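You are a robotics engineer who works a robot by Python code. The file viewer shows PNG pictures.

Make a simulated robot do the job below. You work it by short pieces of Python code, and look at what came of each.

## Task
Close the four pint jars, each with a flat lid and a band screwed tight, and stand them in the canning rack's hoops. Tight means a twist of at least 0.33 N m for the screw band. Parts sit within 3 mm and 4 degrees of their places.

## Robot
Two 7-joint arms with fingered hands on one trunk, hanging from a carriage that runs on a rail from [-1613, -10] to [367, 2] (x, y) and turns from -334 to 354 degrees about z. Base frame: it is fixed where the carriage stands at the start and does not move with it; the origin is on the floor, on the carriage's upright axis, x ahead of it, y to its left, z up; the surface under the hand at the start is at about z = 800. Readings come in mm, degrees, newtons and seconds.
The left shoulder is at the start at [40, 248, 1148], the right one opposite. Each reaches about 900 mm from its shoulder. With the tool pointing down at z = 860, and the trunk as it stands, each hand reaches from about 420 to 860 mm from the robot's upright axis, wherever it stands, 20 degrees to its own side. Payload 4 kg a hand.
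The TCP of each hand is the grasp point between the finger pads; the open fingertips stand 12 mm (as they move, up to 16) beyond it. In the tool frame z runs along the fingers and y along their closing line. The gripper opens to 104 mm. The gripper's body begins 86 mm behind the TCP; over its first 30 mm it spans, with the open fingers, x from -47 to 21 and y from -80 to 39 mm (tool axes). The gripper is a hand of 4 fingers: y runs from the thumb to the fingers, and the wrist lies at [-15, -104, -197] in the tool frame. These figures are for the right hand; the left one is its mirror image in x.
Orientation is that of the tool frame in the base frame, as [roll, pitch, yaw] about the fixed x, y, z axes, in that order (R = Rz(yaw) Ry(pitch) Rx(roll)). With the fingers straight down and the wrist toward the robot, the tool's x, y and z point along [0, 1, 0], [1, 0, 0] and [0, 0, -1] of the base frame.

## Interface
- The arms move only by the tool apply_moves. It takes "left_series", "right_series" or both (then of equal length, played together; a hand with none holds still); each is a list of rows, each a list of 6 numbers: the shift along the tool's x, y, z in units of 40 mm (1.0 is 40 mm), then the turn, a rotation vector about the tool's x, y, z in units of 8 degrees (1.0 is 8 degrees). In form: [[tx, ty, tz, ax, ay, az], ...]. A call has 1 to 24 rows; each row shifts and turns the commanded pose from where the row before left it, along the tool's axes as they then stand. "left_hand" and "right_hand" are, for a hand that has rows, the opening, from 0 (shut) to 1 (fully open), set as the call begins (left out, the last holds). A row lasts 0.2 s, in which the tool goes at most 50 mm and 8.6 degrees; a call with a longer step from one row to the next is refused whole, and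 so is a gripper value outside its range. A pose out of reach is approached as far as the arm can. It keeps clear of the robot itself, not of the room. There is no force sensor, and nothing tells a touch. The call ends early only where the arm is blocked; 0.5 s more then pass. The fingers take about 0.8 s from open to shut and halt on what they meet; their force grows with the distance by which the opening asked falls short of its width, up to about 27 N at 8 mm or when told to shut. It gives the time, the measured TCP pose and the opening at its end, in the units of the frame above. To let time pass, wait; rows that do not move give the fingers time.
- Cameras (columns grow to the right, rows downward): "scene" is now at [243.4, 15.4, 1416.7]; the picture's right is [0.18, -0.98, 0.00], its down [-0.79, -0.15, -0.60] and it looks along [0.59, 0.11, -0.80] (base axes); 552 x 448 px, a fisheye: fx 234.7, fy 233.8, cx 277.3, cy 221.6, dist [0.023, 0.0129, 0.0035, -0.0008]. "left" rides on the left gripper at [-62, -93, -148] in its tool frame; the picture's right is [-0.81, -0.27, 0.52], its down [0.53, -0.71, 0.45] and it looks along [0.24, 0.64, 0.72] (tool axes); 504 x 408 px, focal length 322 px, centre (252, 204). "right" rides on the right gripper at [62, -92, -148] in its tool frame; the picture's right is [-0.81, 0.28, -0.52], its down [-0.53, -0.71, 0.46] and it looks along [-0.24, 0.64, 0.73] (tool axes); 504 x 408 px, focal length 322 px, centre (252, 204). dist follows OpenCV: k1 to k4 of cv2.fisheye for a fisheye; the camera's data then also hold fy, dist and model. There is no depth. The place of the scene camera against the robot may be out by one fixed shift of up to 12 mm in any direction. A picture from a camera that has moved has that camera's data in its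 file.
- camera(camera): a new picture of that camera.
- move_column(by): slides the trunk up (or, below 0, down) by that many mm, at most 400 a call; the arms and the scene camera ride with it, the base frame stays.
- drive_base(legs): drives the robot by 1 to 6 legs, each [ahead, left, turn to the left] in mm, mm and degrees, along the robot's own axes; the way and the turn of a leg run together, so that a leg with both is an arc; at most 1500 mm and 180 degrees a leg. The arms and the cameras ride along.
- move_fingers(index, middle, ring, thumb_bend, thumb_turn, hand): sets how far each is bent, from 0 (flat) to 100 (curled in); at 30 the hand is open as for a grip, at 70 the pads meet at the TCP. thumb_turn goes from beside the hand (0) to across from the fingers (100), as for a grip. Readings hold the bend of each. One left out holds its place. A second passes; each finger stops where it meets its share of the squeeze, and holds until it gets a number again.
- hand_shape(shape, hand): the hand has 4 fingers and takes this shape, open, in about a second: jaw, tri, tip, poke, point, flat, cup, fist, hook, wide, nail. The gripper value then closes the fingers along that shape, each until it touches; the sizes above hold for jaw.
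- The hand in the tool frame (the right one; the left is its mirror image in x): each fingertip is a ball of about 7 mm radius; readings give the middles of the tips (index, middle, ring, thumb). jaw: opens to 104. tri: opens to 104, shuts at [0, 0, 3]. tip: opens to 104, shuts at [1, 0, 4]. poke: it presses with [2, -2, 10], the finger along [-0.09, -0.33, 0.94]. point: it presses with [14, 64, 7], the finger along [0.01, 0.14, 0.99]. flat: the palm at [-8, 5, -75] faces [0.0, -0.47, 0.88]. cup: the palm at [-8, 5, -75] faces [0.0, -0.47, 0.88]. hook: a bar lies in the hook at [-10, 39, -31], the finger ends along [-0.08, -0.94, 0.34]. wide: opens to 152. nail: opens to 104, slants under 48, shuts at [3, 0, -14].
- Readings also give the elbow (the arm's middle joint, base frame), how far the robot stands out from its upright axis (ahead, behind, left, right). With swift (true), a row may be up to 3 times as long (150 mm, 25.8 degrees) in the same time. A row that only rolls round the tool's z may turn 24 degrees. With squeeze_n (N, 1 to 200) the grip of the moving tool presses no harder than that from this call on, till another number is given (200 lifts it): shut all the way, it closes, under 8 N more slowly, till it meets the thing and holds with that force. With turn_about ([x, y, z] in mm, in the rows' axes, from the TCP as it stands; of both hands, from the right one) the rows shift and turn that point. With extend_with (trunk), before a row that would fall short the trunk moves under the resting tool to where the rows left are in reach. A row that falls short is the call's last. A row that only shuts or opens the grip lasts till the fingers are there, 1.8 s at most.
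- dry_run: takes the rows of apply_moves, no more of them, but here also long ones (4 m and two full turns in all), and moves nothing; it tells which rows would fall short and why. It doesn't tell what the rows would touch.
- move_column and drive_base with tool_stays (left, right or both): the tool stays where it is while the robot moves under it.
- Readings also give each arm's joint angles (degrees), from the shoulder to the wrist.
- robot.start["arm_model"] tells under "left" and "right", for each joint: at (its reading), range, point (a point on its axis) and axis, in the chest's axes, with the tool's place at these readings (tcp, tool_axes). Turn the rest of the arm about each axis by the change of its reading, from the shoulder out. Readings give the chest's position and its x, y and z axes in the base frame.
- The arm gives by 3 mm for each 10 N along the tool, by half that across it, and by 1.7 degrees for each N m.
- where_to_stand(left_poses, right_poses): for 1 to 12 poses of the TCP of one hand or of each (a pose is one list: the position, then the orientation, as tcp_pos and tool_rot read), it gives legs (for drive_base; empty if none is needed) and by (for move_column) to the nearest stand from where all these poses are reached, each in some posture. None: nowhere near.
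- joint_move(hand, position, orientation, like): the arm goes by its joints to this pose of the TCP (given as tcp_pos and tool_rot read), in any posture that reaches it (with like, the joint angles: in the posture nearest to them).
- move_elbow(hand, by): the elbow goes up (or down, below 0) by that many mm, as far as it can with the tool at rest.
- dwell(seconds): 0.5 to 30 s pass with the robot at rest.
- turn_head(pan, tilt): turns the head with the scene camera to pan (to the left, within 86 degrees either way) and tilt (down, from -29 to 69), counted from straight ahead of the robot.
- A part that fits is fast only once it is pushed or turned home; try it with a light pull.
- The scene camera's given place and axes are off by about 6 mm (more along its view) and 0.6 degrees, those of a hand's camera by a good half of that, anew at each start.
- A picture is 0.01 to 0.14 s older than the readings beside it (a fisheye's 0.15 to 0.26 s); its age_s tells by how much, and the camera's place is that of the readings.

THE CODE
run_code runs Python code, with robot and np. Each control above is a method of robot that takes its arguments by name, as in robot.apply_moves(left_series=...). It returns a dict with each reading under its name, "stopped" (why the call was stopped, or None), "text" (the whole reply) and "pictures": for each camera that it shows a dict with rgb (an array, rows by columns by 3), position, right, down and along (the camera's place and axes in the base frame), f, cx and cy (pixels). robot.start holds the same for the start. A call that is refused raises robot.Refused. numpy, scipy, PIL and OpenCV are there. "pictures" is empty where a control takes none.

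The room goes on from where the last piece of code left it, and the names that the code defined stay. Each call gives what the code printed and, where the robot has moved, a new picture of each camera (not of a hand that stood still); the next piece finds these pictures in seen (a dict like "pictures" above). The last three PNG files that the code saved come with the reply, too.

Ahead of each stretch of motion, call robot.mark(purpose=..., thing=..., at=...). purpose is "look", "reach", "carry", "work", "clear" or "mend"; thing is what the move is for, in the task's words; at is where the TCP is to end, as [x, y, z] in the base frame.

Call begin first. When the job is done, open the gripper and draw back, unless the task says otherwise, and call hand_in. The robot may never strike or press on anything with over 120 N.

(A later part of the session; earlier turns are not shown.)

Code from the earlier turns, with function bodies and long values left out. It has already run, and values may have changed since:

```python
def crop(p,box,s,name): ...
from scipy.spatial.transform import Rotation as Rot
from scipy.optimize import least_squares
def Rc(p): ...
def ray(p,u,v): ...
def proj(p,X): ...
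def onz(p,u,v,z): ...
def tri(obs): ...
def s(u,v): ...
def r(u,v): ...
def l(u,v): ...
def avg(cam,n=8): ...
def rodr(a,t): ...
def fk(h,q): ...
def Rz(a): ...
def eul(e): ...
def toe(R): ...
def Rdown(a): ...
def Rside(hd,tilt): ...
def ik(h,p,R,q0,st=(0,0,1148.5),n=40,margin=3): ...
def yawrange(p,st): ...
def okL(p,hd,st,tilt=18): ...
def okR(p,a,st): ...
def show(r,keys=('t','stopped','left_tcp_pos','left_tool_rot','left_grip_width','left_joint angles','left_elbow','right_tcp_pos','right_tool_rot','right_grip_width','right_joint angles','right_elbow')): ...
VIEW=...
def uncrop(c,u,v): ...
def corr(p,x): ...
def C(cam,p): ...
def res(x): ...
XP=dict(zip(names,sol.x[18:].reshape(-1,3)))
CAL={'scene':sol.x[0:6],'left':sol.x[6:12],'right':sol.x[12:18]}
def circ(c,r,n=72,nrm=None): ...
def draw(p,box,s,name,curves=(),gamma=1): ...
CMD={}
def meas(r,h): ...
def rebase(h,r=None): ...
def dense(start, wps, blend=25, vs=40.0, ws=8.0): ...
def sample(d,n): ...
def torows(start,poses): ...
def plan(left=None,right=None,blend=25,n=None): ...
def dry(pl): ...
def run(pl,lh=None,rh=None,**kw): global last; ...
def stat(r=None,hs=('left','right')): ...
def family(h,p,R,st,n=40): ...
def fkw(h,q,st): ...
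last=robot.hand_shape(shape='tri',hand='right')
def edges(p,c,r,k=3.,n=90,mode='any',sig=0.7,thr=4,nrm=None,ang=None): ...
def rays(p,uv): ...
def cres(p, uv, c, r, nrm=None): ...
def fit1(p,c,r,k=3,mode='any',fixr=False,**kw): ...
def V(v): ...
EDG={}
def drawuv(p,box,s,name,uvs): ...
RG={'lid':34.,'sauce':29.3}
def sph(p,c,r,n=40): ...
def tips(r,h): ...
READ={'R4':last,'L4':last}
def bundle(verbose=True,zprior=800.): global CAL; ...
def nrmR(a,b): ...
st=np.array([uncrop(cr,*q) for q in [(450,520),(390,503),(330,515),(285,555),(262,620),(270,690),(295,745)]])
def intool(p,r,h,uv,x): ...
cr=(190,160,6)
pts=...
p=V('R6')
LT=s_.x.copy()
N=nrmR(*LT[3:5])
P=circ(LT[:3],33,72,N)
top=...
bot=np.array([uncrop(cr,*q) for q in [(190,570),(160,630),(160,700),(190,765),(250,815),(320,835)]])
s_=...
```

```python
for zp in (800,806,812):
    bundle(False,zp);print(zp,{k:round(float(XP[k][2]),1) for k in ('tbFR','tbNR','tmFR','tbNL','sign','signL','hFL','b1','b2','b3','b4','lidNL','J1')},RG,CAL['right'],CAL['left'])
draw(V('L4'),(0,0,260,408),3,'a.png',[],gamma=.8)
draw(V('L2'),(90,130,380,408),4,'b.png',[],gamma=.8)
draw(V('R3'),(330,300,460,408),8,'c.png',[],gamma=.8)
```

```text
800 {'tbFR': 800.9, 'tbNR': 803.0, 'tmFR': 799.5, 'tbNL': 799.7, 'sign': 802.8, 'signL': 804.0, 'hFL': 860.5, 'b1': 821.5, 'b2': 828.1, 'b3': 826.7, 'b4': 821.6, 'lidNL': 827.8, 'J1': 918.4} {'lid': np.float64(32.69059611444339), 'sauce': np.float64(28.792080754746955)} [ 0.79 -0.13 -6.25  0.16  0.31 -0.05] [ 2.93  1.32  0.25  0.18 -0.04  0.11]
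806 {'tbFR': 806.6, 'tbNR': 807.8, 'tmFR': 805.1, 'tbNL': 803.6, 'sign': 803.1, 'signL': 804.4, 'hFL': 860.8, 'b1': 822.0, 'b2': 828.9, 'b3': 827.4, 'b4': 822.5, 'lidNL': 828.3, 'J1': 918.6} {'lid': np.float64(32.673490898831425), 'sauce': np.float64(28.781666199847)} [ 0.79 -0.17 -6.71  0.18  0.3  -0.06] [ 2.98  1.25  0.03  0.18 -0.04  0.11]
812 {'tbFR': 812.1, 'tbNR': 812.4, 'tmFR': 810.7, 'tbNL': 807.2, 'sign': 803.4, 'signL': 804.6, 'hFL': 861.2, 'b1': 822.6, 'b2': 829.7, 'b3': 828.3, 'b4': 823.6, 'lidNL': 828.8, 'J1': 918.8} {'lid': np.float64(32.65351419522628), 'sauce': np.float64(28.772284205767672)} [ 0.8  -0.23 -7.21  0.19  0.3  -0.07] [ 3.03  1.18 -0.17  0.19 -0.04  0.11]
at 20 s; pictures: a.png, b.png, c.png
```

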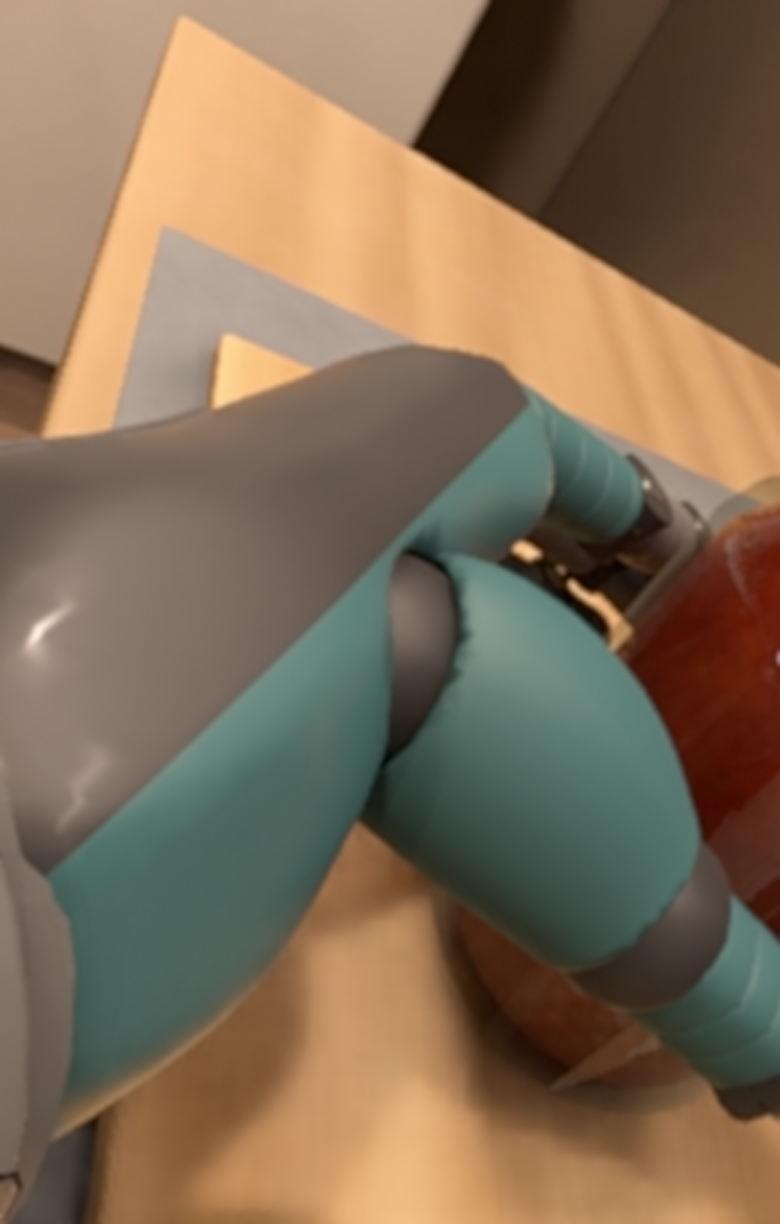

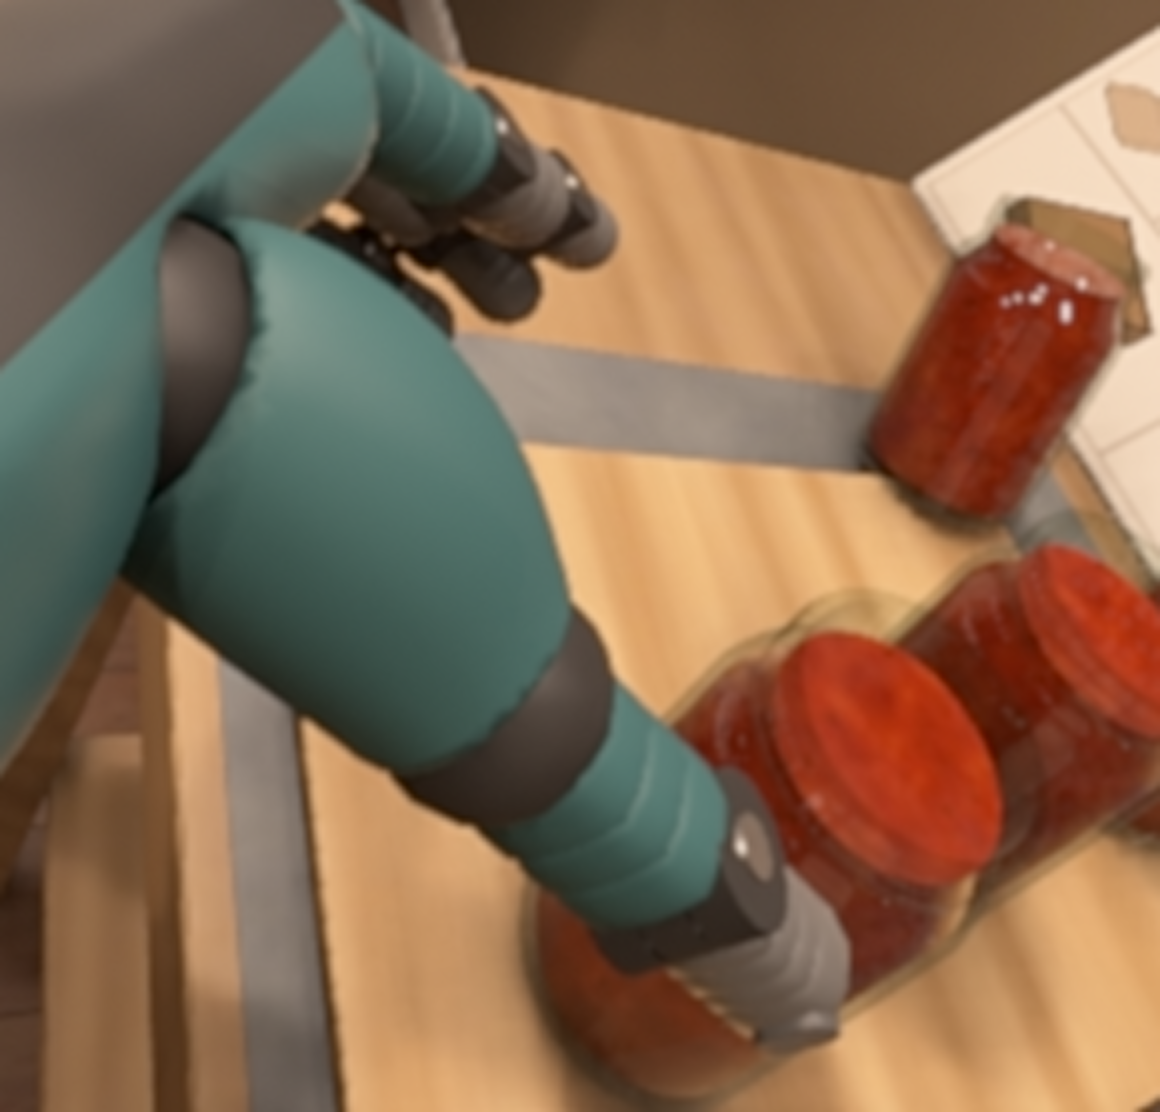

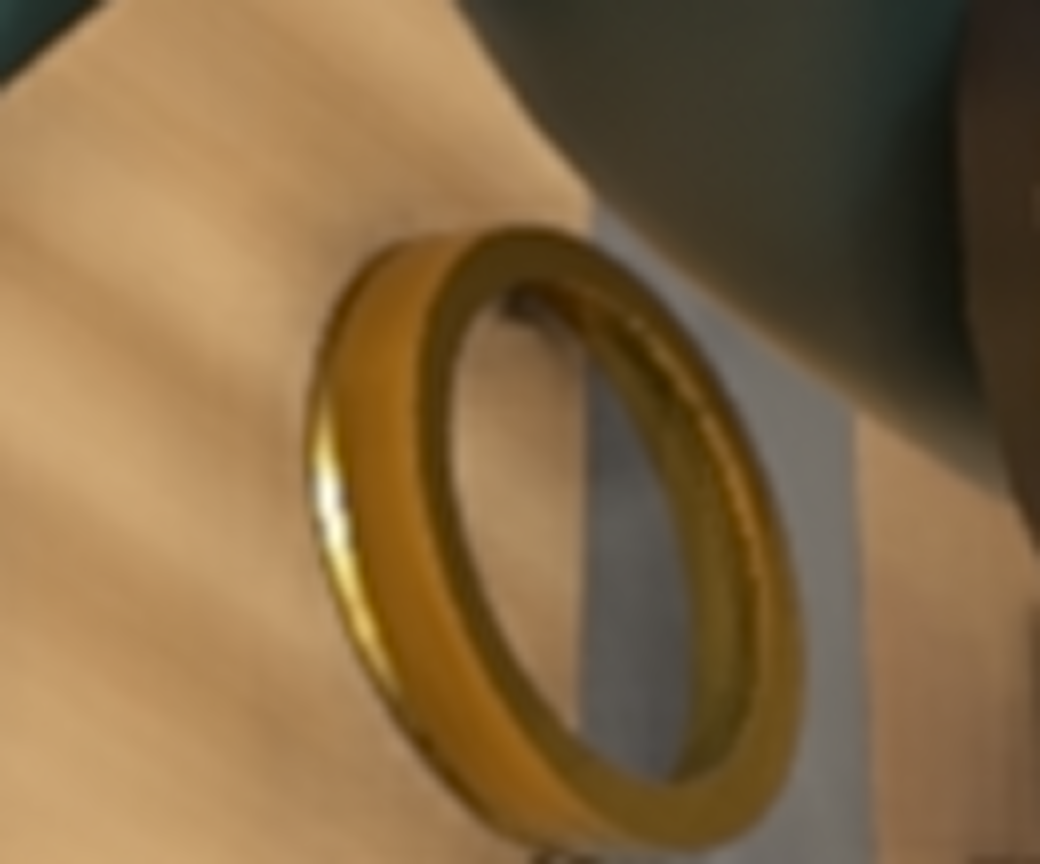

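```python
bundle(False,808)
p=V('R6')
s_=least_squares(lambda x:cres(p,pts,x[:3],32.8,nrmR(*x[3:5])),LT);LT=s_.x.copy();print(LT)
N=nrmR(LT[3]*.93,LT[4]*.93);nz=N[:,2]
def Rfrom(nz,a):
    z=-np.array(nz,float);y=np.array([np.cos(np.radians(a)),np.sin(np.radians(a)),0]);y-=z*(y@z);y/=np.linalg.norm(y);return np.stack([np.cross(y,z),y,z],1)
Rg=Rfrom(nz,14)
pg=LT[:3]-0.8*nz+4.2*nz-np.array([1,1,0])
print(pg,toe(Rg),pg+np.array([[8.3,49,4.2],[-9.3,49.5,4.2],[0,-50,3]])@Rg.T)
pl=plan(right=[((pg[0],145,830),Rfrom(nrmR(6,2)[:,2],8),2),(pg,Rg,2)],blend=10);print(dry(pl))
robot.mark(purpose='mend',thing='flat lid',at=[float(x) for x in pg])
run(pl);stat(hs=('right',))
VIEW['R7']=('right',avg('right'));READ['7']=last
def fit5(p,x0,r,k=4,mode='any',ang=None,prior=None,**kw):
    x=np.array(x0,float)
    for kk in (k,max(1.5,k/2),1.2):
        uv=edges(p,x[:3],r,kk,mode=mode,nrm=nrmR(*x[3:5]),ang=ang,**kw)
        f=lambda y:np.r_[cres(p,uv,y[:3],r,nrmR(*y[3:5])),(y[3:5]-np.array(x0)[3:5])*(prior or 0.01)]
        s_=least_squares(f,x,loss='cauchy',f_scale=.3);x=s_.x
    ok=np.abs(s_.fun[:-2])<.6
    return x,uv[ok],np.sqrt(np.mean(s_.fun[:-2][ok]**2))
p=V('R7');T=tips(last,'right')
draw(p,(180,160,330,380),6,'a.png',[circ(LT[:3],32.8,72,nrmR(*LT[3:5])),sph(p,T[0],7),sph(p,T[1],7),sph(p,T[3],7)],gamma=.6)
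```

```text
[695.89 123.16 824.71  18.95   5.53]
[695.19 121.14 827.94] [-179.29  -18.34  104.  ] [[740.4  142.09 825.99]
 [744.93 126.   820.44]
 [646.46 109.76 825.68]]
every row is in reach
right fingertips at the last pose, as now bent (base frame): [[741.0, 142.0, 825.0], [746.0, 126.0, 820.0], [700.0, 80.0, 872.0], [646.0, 109.0, 825.0]]
t 21.8 stopped None chest [224.5, 1.3, 1225.8]
right pos [695.6 120.8 826.1] rot [-179.5, -18.3, 104.1] err [ 0.41 -0.34 -1.84] [ 0.01 -0.21  0.03] w 84.1
   q [63.6, 49.7, -98.5, 119.6, -161.2, 62.3, -70.0] elbow [660.6, -310.1, 1117.9]
   tips [[8.1, 49.0, 4.2], [-9.4, 49.5, 4.1], [-25.3, -6.8, -55.1], [-0.9, -51.0, 2.9]] bend [38.0, 37.0, 95.0, 38.0, 98.0]
at 22 s; pictures: scene, right, a.png
```

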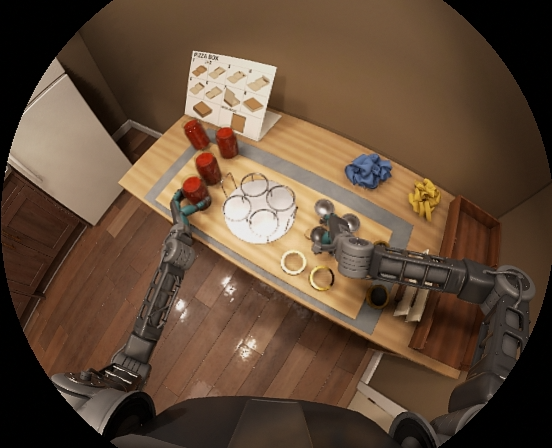

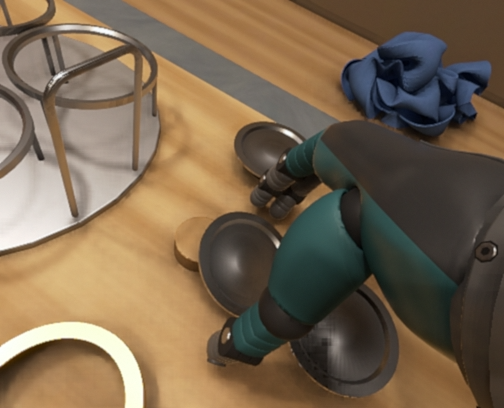

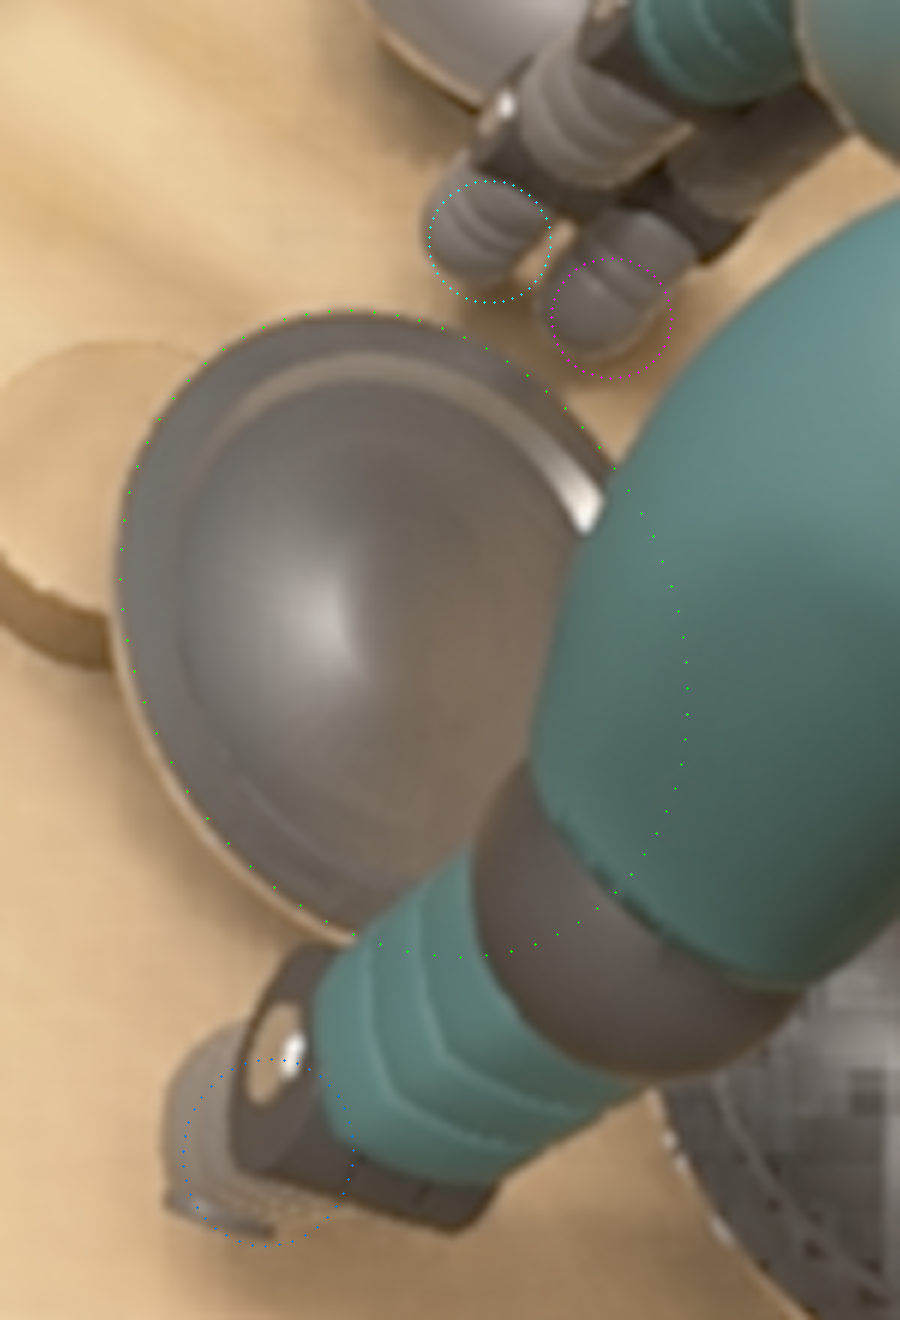

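```python
p=V('R7')
for n,v,an in [('lidFL','R7',None),('lidNR','R7',None),('lidNR','R4',None),('lidNR','R6',None)]:
    c,r_,uv,e=fit1(V(v),XP[n],RG['lid'],4);print(n,v,c,round(r_,2),len(uv),round(e,2));EDG[n,v]=uv
drawuv(p,(170,100,420,408),4,'a.png',[EDG['lidFL','R7'],EDG['lidNR','R7']])
drawuv(V('R4'),(300,270,430,408),6,'b.png',[EDG['lidNR','R4']])
x,uv,e=fit5(p,LT,32.8);print(x,len(uv),e)
P,R=meas(last,'right');print('tool',R.T@(x[:3]-P),R.T@nrmR(*x[3:5])[:,2])
drawuv(p,(180,160,330,380),6,'c.png',[uv])
```

```text
lidFL R7 [785.44 157.23 828.46] 31.44 39 0.25
lidNR R7 [691.77  61.14 828.46] 32.83 54 0.18
lidNR R4 [690.71  63.42 828.46] 33.22 71 0.2
lidNR R6 [691.78  61.26 828.46] 33.44 66 0.16
[696.03 123.41 824.43  18.01   4.57] 51 0.21593309358999385
tool [1.78 1.07 2.34] [-0.   -0.01 -1.  ]
at 22 s; pictures: a.png, b.png, c.png
```

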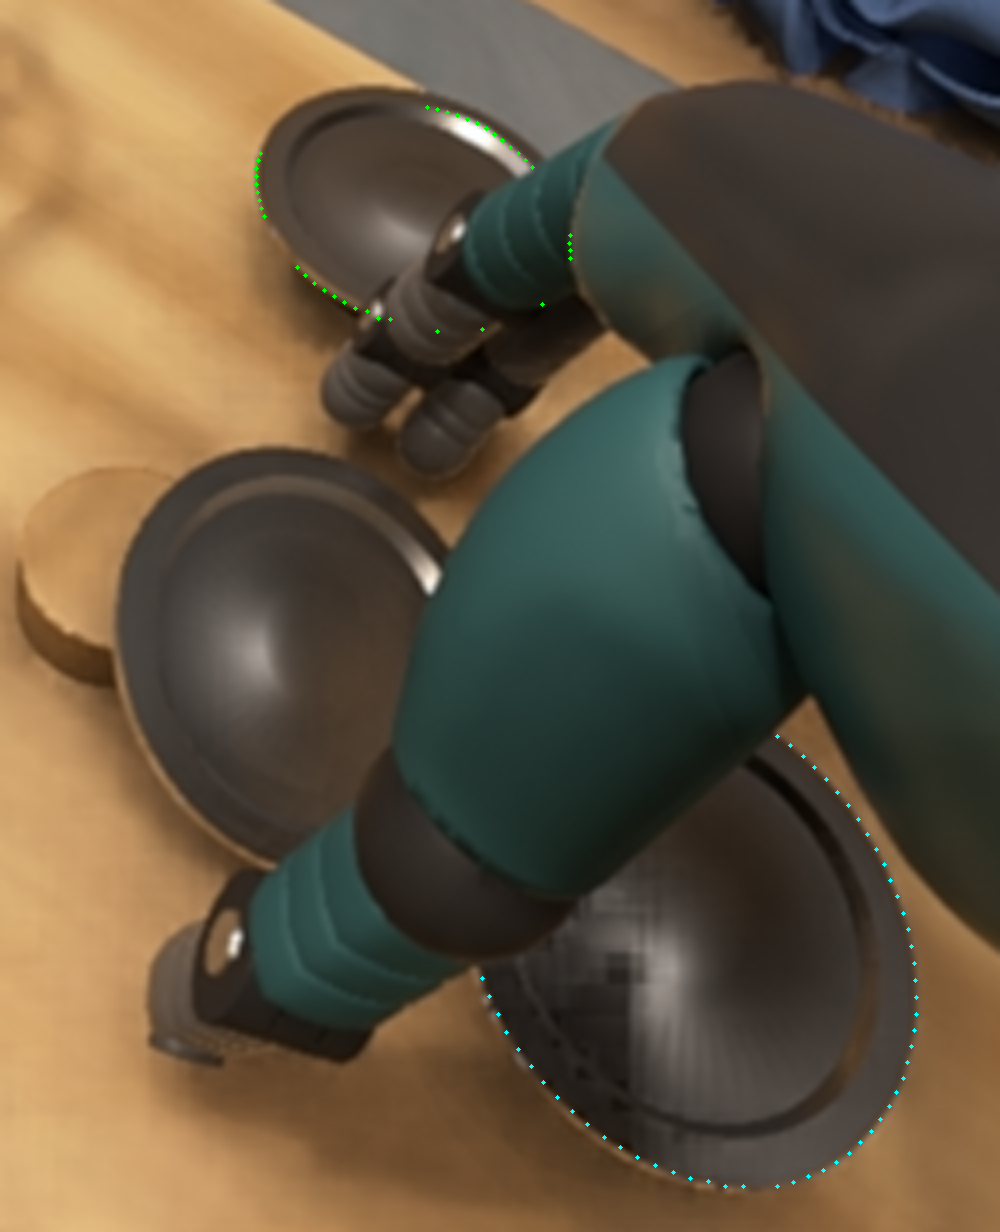

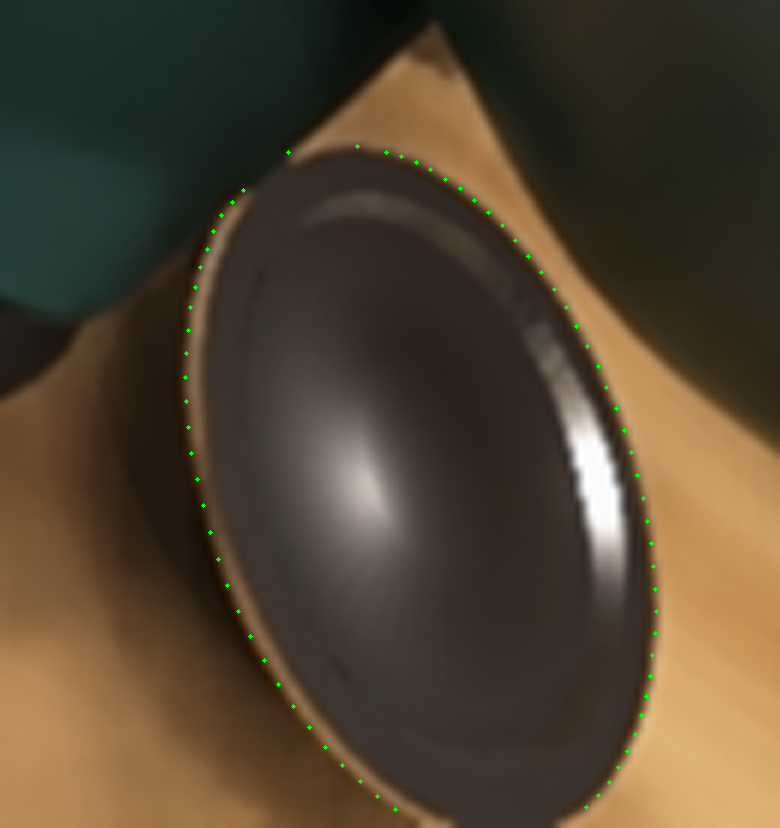

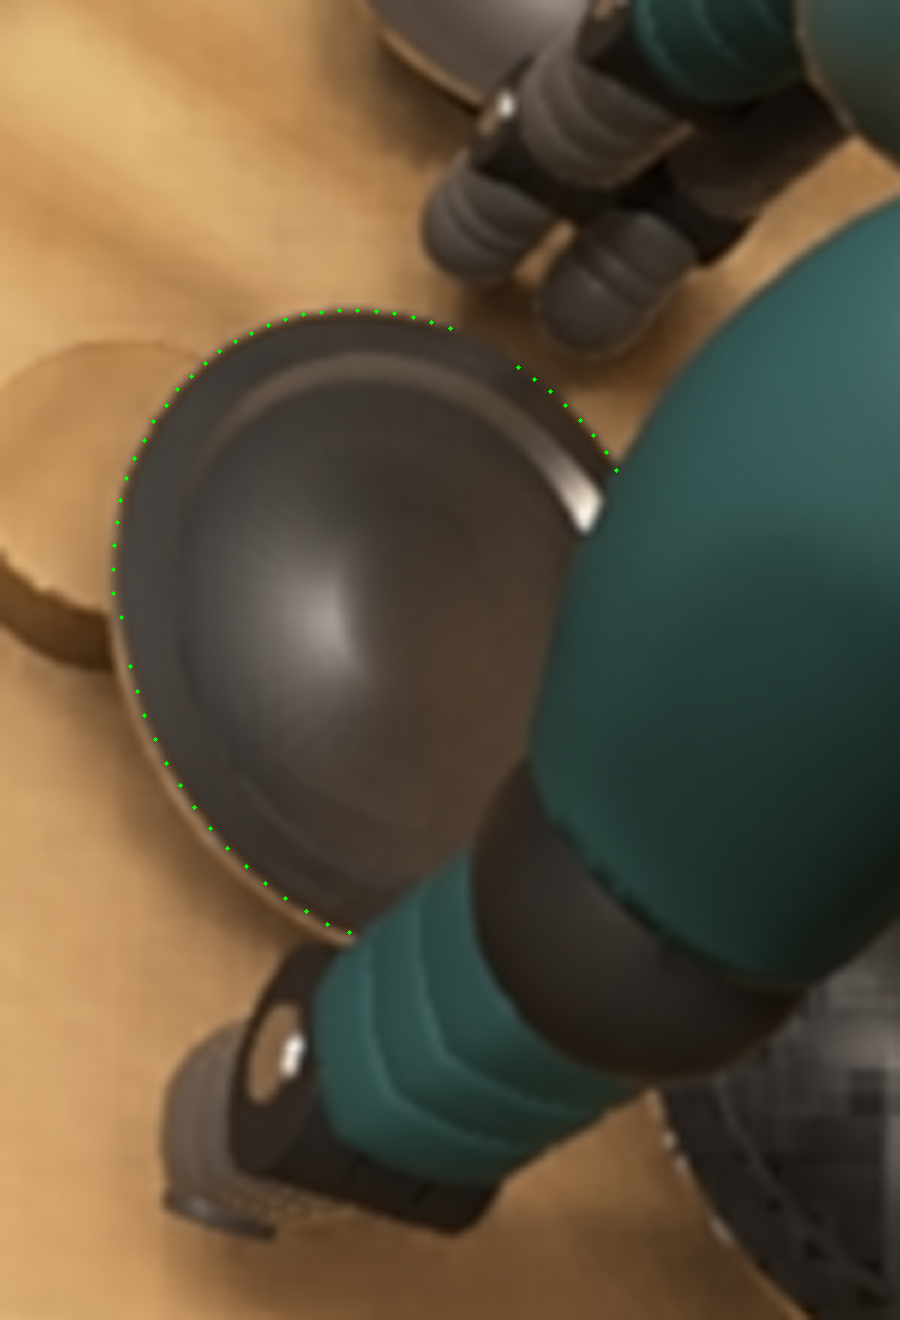

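```python
for k in [('lidFL','R7'),('lidNR','R4'),('lidNR','R6')]: EDG.pop(k)
bundle(True,808)
p=V('R7');x,uv,e=fit5(p,LT,RG['lid']+.2);P,R=meas(last,'right');d=R.T@(x[:3]-P);print('tool',d,x)
sh=np.array([d[0]+.3,d[1],d[2]+.8-4.2]);print(sh)
robot.mark(purpose='mend',thing='flat lid',at=[float(v) for v in P+R@sh])
run(plan(right=[(CMD['right'][0]+R@sh,CMD['right'][1])],n=2),rh=0.70)
run(plan(right=[CMD['right']],n=1),rh=0.598);stat(hs=('right',))
VIEW['R8']=('right',avg('right'));READ['8']=last
p=V('R8');x,uv,e=fit5(p,x,RG['lid']+.2);P,R=meas(last,'right');print(x,len(uv),e,'tool',R.T@(x[:3]-P),R.T@nrmR(*x[3:5])[:,2])
drawuv(p,(180,160,330,380),6,'c.png',[uv])
```

```text
[[ 2.5   2.11 -6.73 -0.29 -0.09 -0.53]
 [ 3.01  1.24  0.07  0.19 -0.03  0.12]
 [ 0.65 -0.14 -6.76  0.15  0.28 -0.04]]
sd [[2.06 2.11 1.12 0.17 0.15 0.1 ]
 [0.59 0.52 1.15 0.08 0.09 0.09]
 [0.57 0.6  0.99 0.11 0.09 0.1 ]]
z {'lid': 828.18, 'sauce': 918.59} [1.03 0.78]
r {'lid': 32.6, 'sauce': 28.78} {('lid', 'left'): 0.3, ('lid', 'right'): 0.65, ('lid', 'scene'): 0.06, ('sauce', 'left'): -0.04, ('sauce', 'right'): -0.04, ('sauce', 'scene'): -0.44}
lidNL [691.09 155.46 828.18] [0.83 0.48]
lidFL [785.43 156.85 828.18] [0.99 0.49]
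lidNR [691.91  61.11 828.18] [0.89 0.57]
lidFR [786.53  62.08 828.18] [1.02 0.59]
J1 [609.1  524.25 918.59] [0.68 0.72]
J2 [703.25 552.87 918.59] [0.78 0.74]
J3 [830.75 570.29 918.59] [0.98 0.8 ]
worst [(1.37, ('J4', 'S1')), (1.06, ('tbNL', 'z')), (1.02, ('hFL', 'R1')), (0.95, ('hFL', 'L0')), (0.87, ('tbNL', 'S0')), (0.86, 'b')]
tool [1.83 1.16 2.44] [696.1  123.51 824.34  17.99   4.54]
[ 2.13  1.16 -0.96]
t 23.6 stopped None chest [224.5, 1.4, 1225.8]
right pos [696.6 123.6 828.7] rot [-179.5, -18.3, 104.1] err [ 0.7   0.51 -0.81] [ 0.01 -0.21  0.03] w 61.2
   q [63.8, 49.4, -98.3, 119.5, -160.8, 62.6, -70.2] elbow [660.9, -310.6, 1116.5]
   tips [[8.7, 37.8, 4.5], [-8.4, 39.5, 3.3], [-25.3, -6.8, -55.1], [0.1, -38.9, 3.8]] bend [46.0, 46.0, 95.0, 47.0, 99.0]
[699.78 122.93 816.37  17.05  -5.57] 43 0.2710245133064352 tool [-5.23  3.02 11.23] [ 0.05 -0.17 -0.98]
at 24 s; pictures: scene, right, c.png
```

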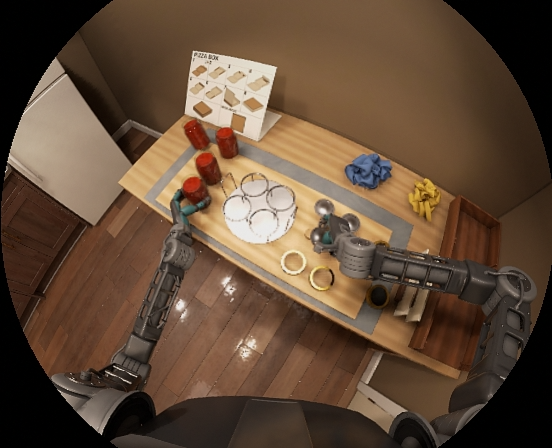

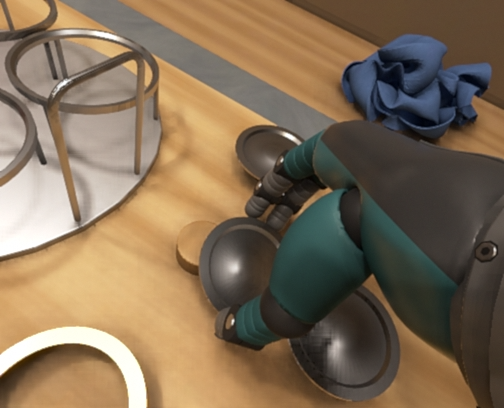

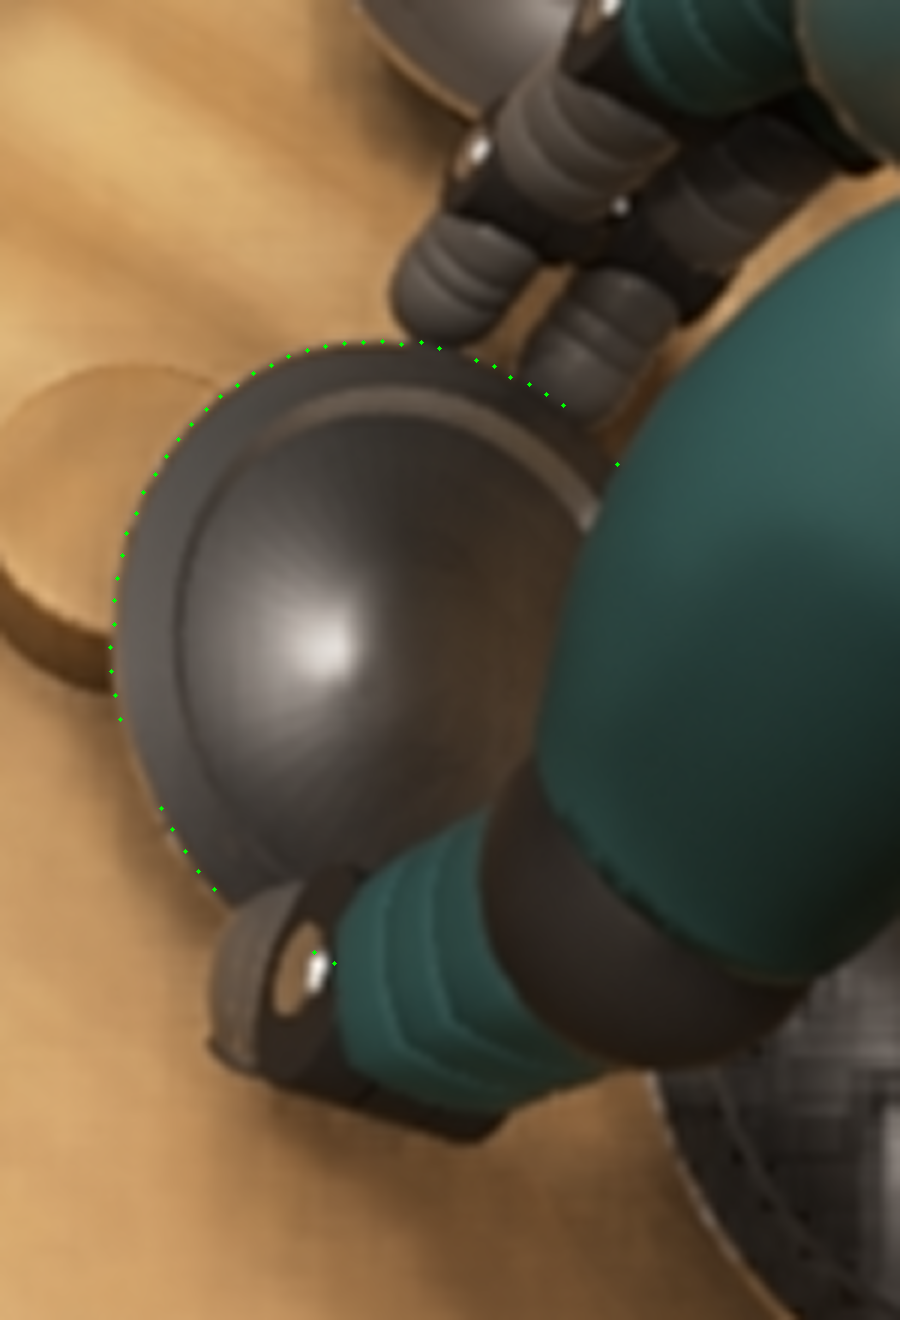

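```python
cr=(180,160,6)
draw(V('R8'),(190,200,300,330),10,'a.png',[],gamma=.5)
draw(V('R7'),(190,200,300,330),10,'b.png',[],gamma=.5)
VIEW['S8']=('scene',avg('scene'));crop(VIEW['S8'][1],(295,205,365,275),12,'c.png')
```

```text
at 24 s; pictures: a.png, b.png, c.png
```

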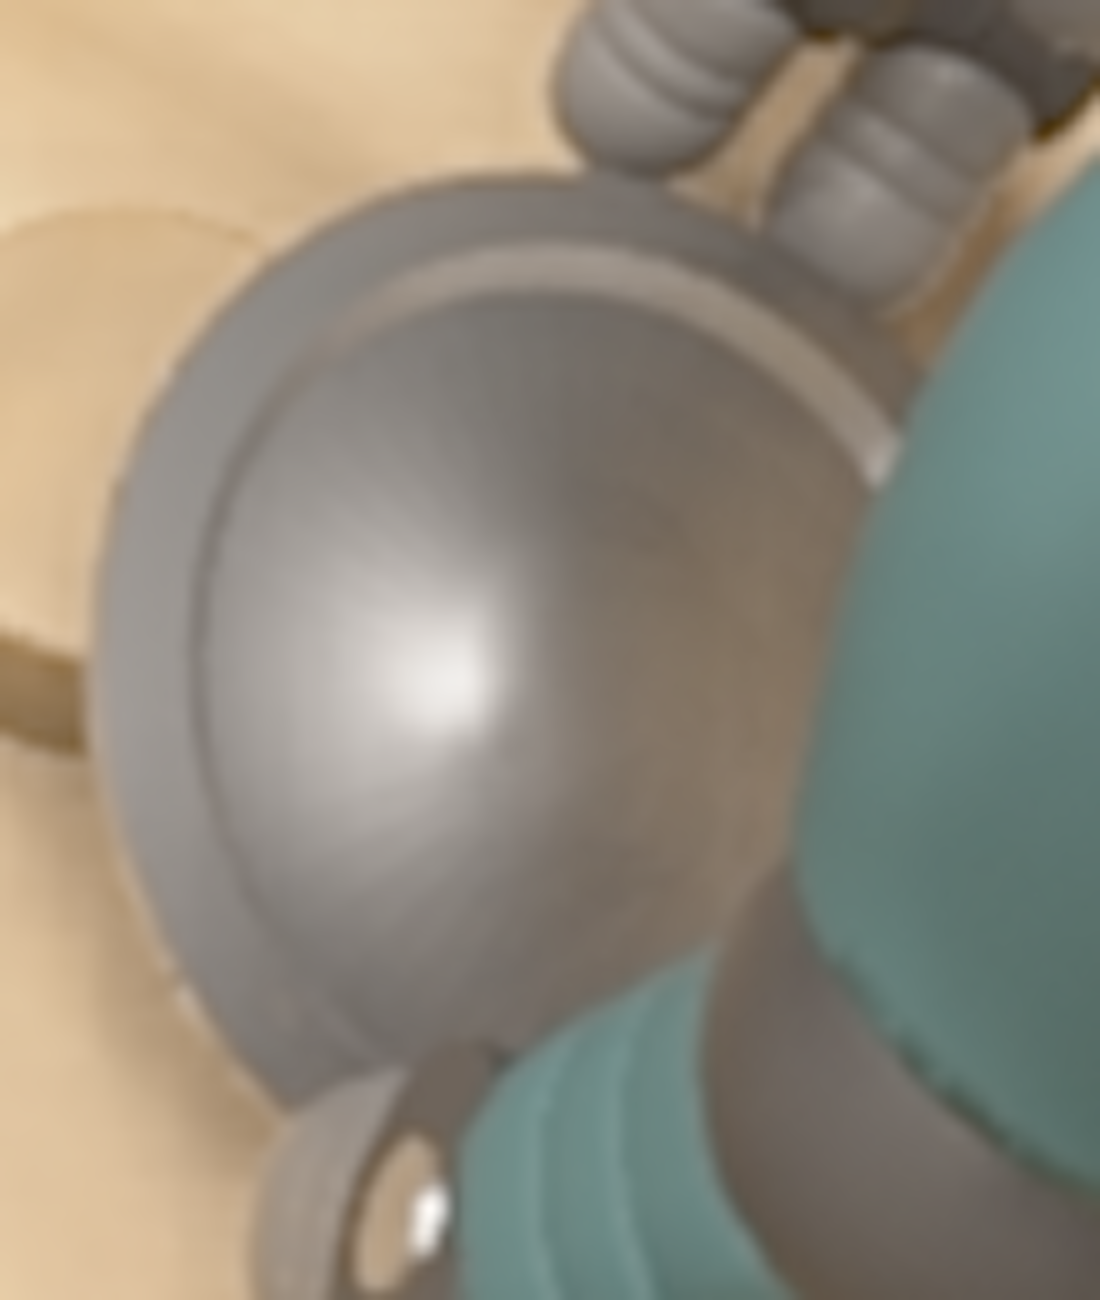

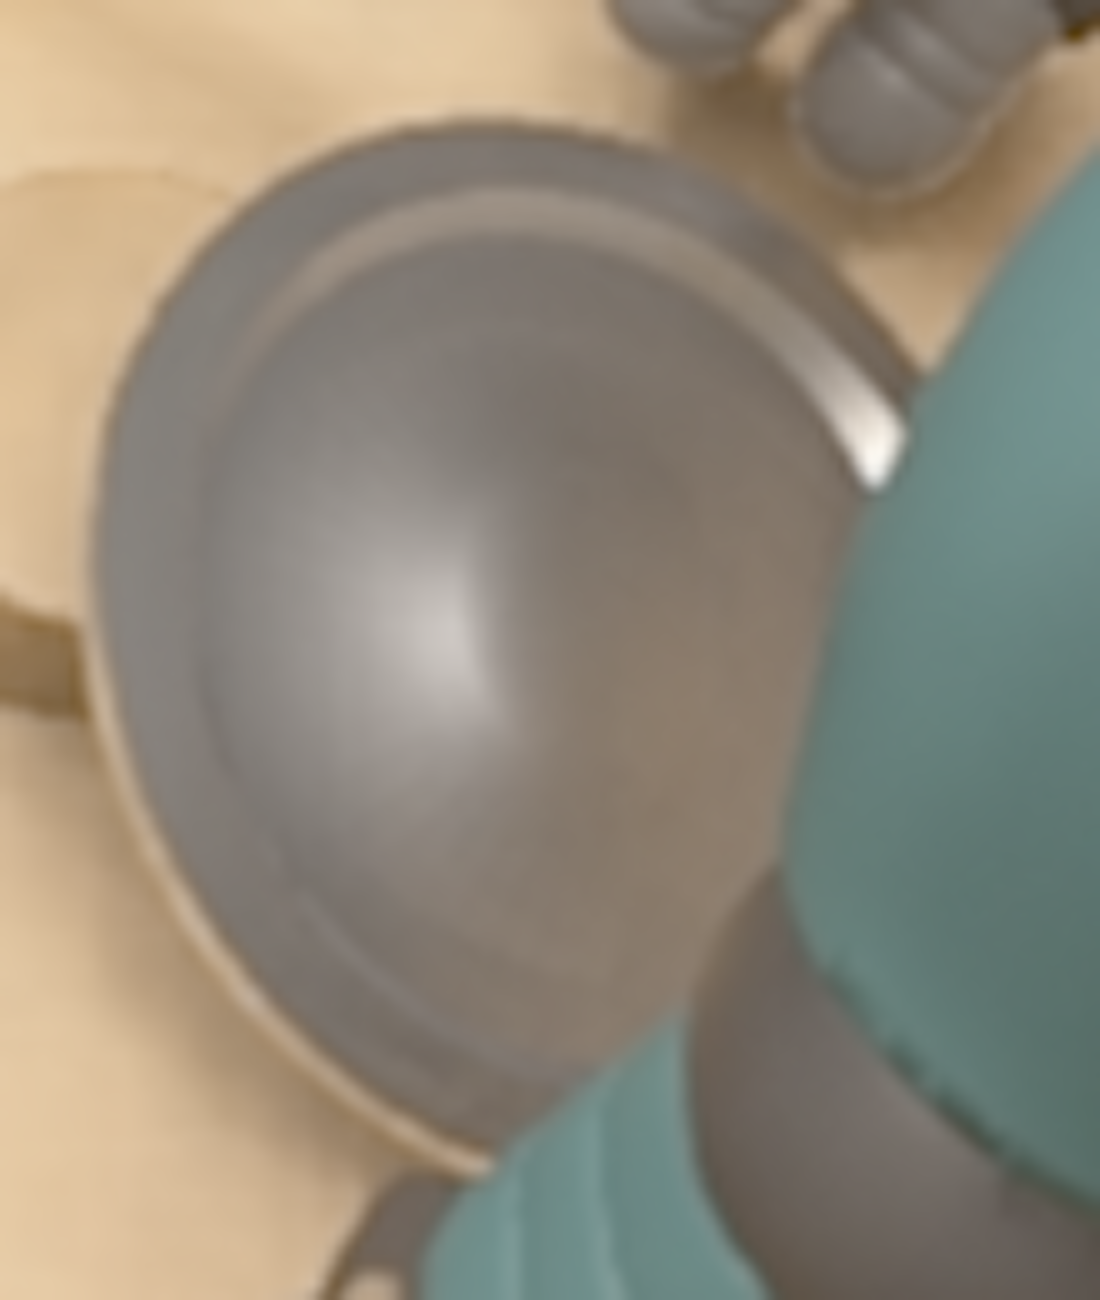

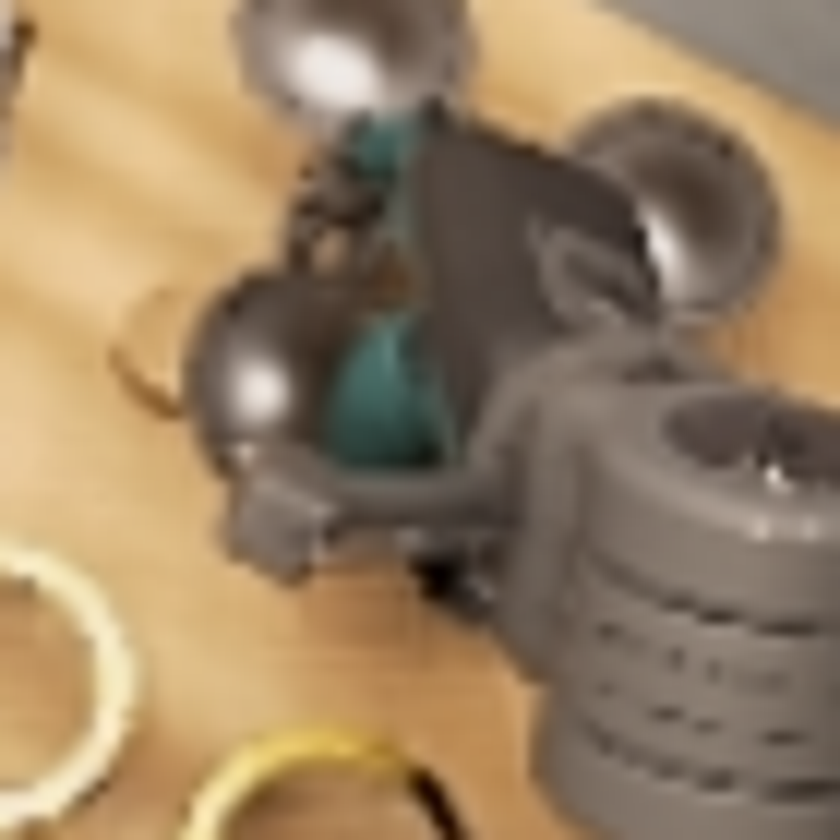

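```python
cr=(190,200,10);U=lambda L_,c=None:np.array([uncrop(c or cr,*q) for q in L_])
o7=U([(500,118),(400,135),(300,180),(200,265),(130,370),(97,490),(95,600),(115,720),(170,860),(245,985),(350,1085),(480,1158),(620,140),(750,200),(850,280),(920,365)])
i7=U([(520,185),(420,203),(330,250),(255,320),(205,440),(198,600),(215,740),(650,212),(780,285),(900,420)])
o8=U([(540,172),(430,185),(320,230),(220,305),(145,410),(103,540),(95,680),(115,820),(170,950),(240,1060),(285,1108),(680,195),(780,245),(870,320),(925,380)])
i8=U([(560,240),(460,253),(370,295),(290,365),(225,470),(195,600),(197,720),(225,860),(280,970),(350,1045),(680,262),(790,325),(895,435)])
p7,p8=V('R7'),V('R8')
s7=least_squares(lambda x:np.r_[cres(p7,o7,x[:3],32.8,nrmR(*x[3:5])),cres(p7,i7,x[:3],x[5],nrmR(*x[3:5]))],[*LT,27.5]);print(s7.x,np.sqrt(np.mean(s7.fun**2)))
P,R=meas(last,'right')
for w in (0.001,.2,1):
    s8=least_squares(lambda x:np.r_[cres(p8,o8,x[:3],32.8,nrmR(*x[3:5])),cres(p8,i8,x[:3],s7.x[5],nrmR(*x[3:5])),w*(x[2]-s7.x[2])],s7.x[:5]);x=s8.x
    N=nrmR(*x[3:5]);E_=(circ(x[:3],32.8,360,N)-P)@R
    print(w,x,round(np.sqrt(np.mean(s8.fun**2)),2),'tool',R.T@(x[:3]-P),R.T@N[:,2])
    for t in np.array(last['right_fingertips'])[[0,1,3]]:
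        d=np.linalg.norm(E_-t,axis=1);print('   tip',t,'edge',E_[d.argmin()],round(d.min(),1))
```

```text
[696.35 123.1  823.73  18.64   3.4   27.81] 0.4852103491196181
0.001 [695.32 120.81 824.18  18.56  -0.18] 0.42 tool [-3.69 -1.89  3.56] [ 0.01 -0.09 -1.  ]
   tip [ 8.7 37.8  4.5] edge [ 6.26 29.25  0.83] 9.6
   tip [-8.4 39.5  3.3] edge [-7.32 30.58  0.63] 9.4
   tip [  0.1 -38.9   3.8] edge [ -0.64 -34.41   6.49] 5.3
0.2 [695.46 120.87 823.93  18.6   -0.31] 0.42 tool [-3.75 -1.74  3.8 ] [ 0.01 -0.09 -1.  ]
   tip [ 8.7 37.8  4.5] edge [ 6.21 29.38  0.99] 9.5
   tip [-8.4 39.5  3.3] edge [-7.36 30.72  0.79] 9.2
   tip [  0.1 -38.9   3.8] edge [ -0.14 -34.2    6.8 ] 5.6
1 [695.56 120.91 823.74  18.63  -0.42] 0.42 tool [-3.79 -1.63  3.98] [ 0.01 -0.09 -1.  ]
   tip [ 8.7 37.8  4.5] edge [ 6.18 29.49  1.11] 9.3
   tip [-8.4 39.5  3.3] edge [-7.39 30.83  0.92] 9.0
   tip [  0.1 -38.9   3.8] edge [ -0.19 -34.09   7.05] 5.8
at 24 s; pictures: none, as the robot has not moved
```

```python
robot.mark(purpose='carry',thing='flat lid',at=[696,121,845])
run(plan(right=[(CMD['right'][0]+[0,-2,16],CMD['right'][1])],n=3));stat(hs=('right',));print([l for l in last['text'].split('\n') if 'allow' in l])
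VIEW['R9']=('right',avg('right'));READ['9']=last
draw(V('R9'),(190,200,300,330),10,'a.png',[],gamma=.5)
```

```text
t 24.8 stopped None chest [224.5, 1.4, 1225.8]
right pos [696.  121.  843.9] rot [-179.5, -18.3, 104.1] err [ 0.1  -0.09 -1.61] [ 0.01 -0.21  0.03] w 61.2
   q [65.1, 50.5, -97.5, 121.5, -159.0, 63.7, -71.1] elbow [659.8, -314.7, 1126.1]
   tips [[8.7, 37.8, 4.5], [-8.8, 38.9, 4.4], [-25.3, -6.8, -55.1], [0.1, -38.9, 3.8]] bend [46.0, 46.0, 95.0, 47.0, 99.0]
["right joints allow a turn about the tool's z of: [330.0, -110.0]"]
at 25 s; pictures: scene, right, a.png
```

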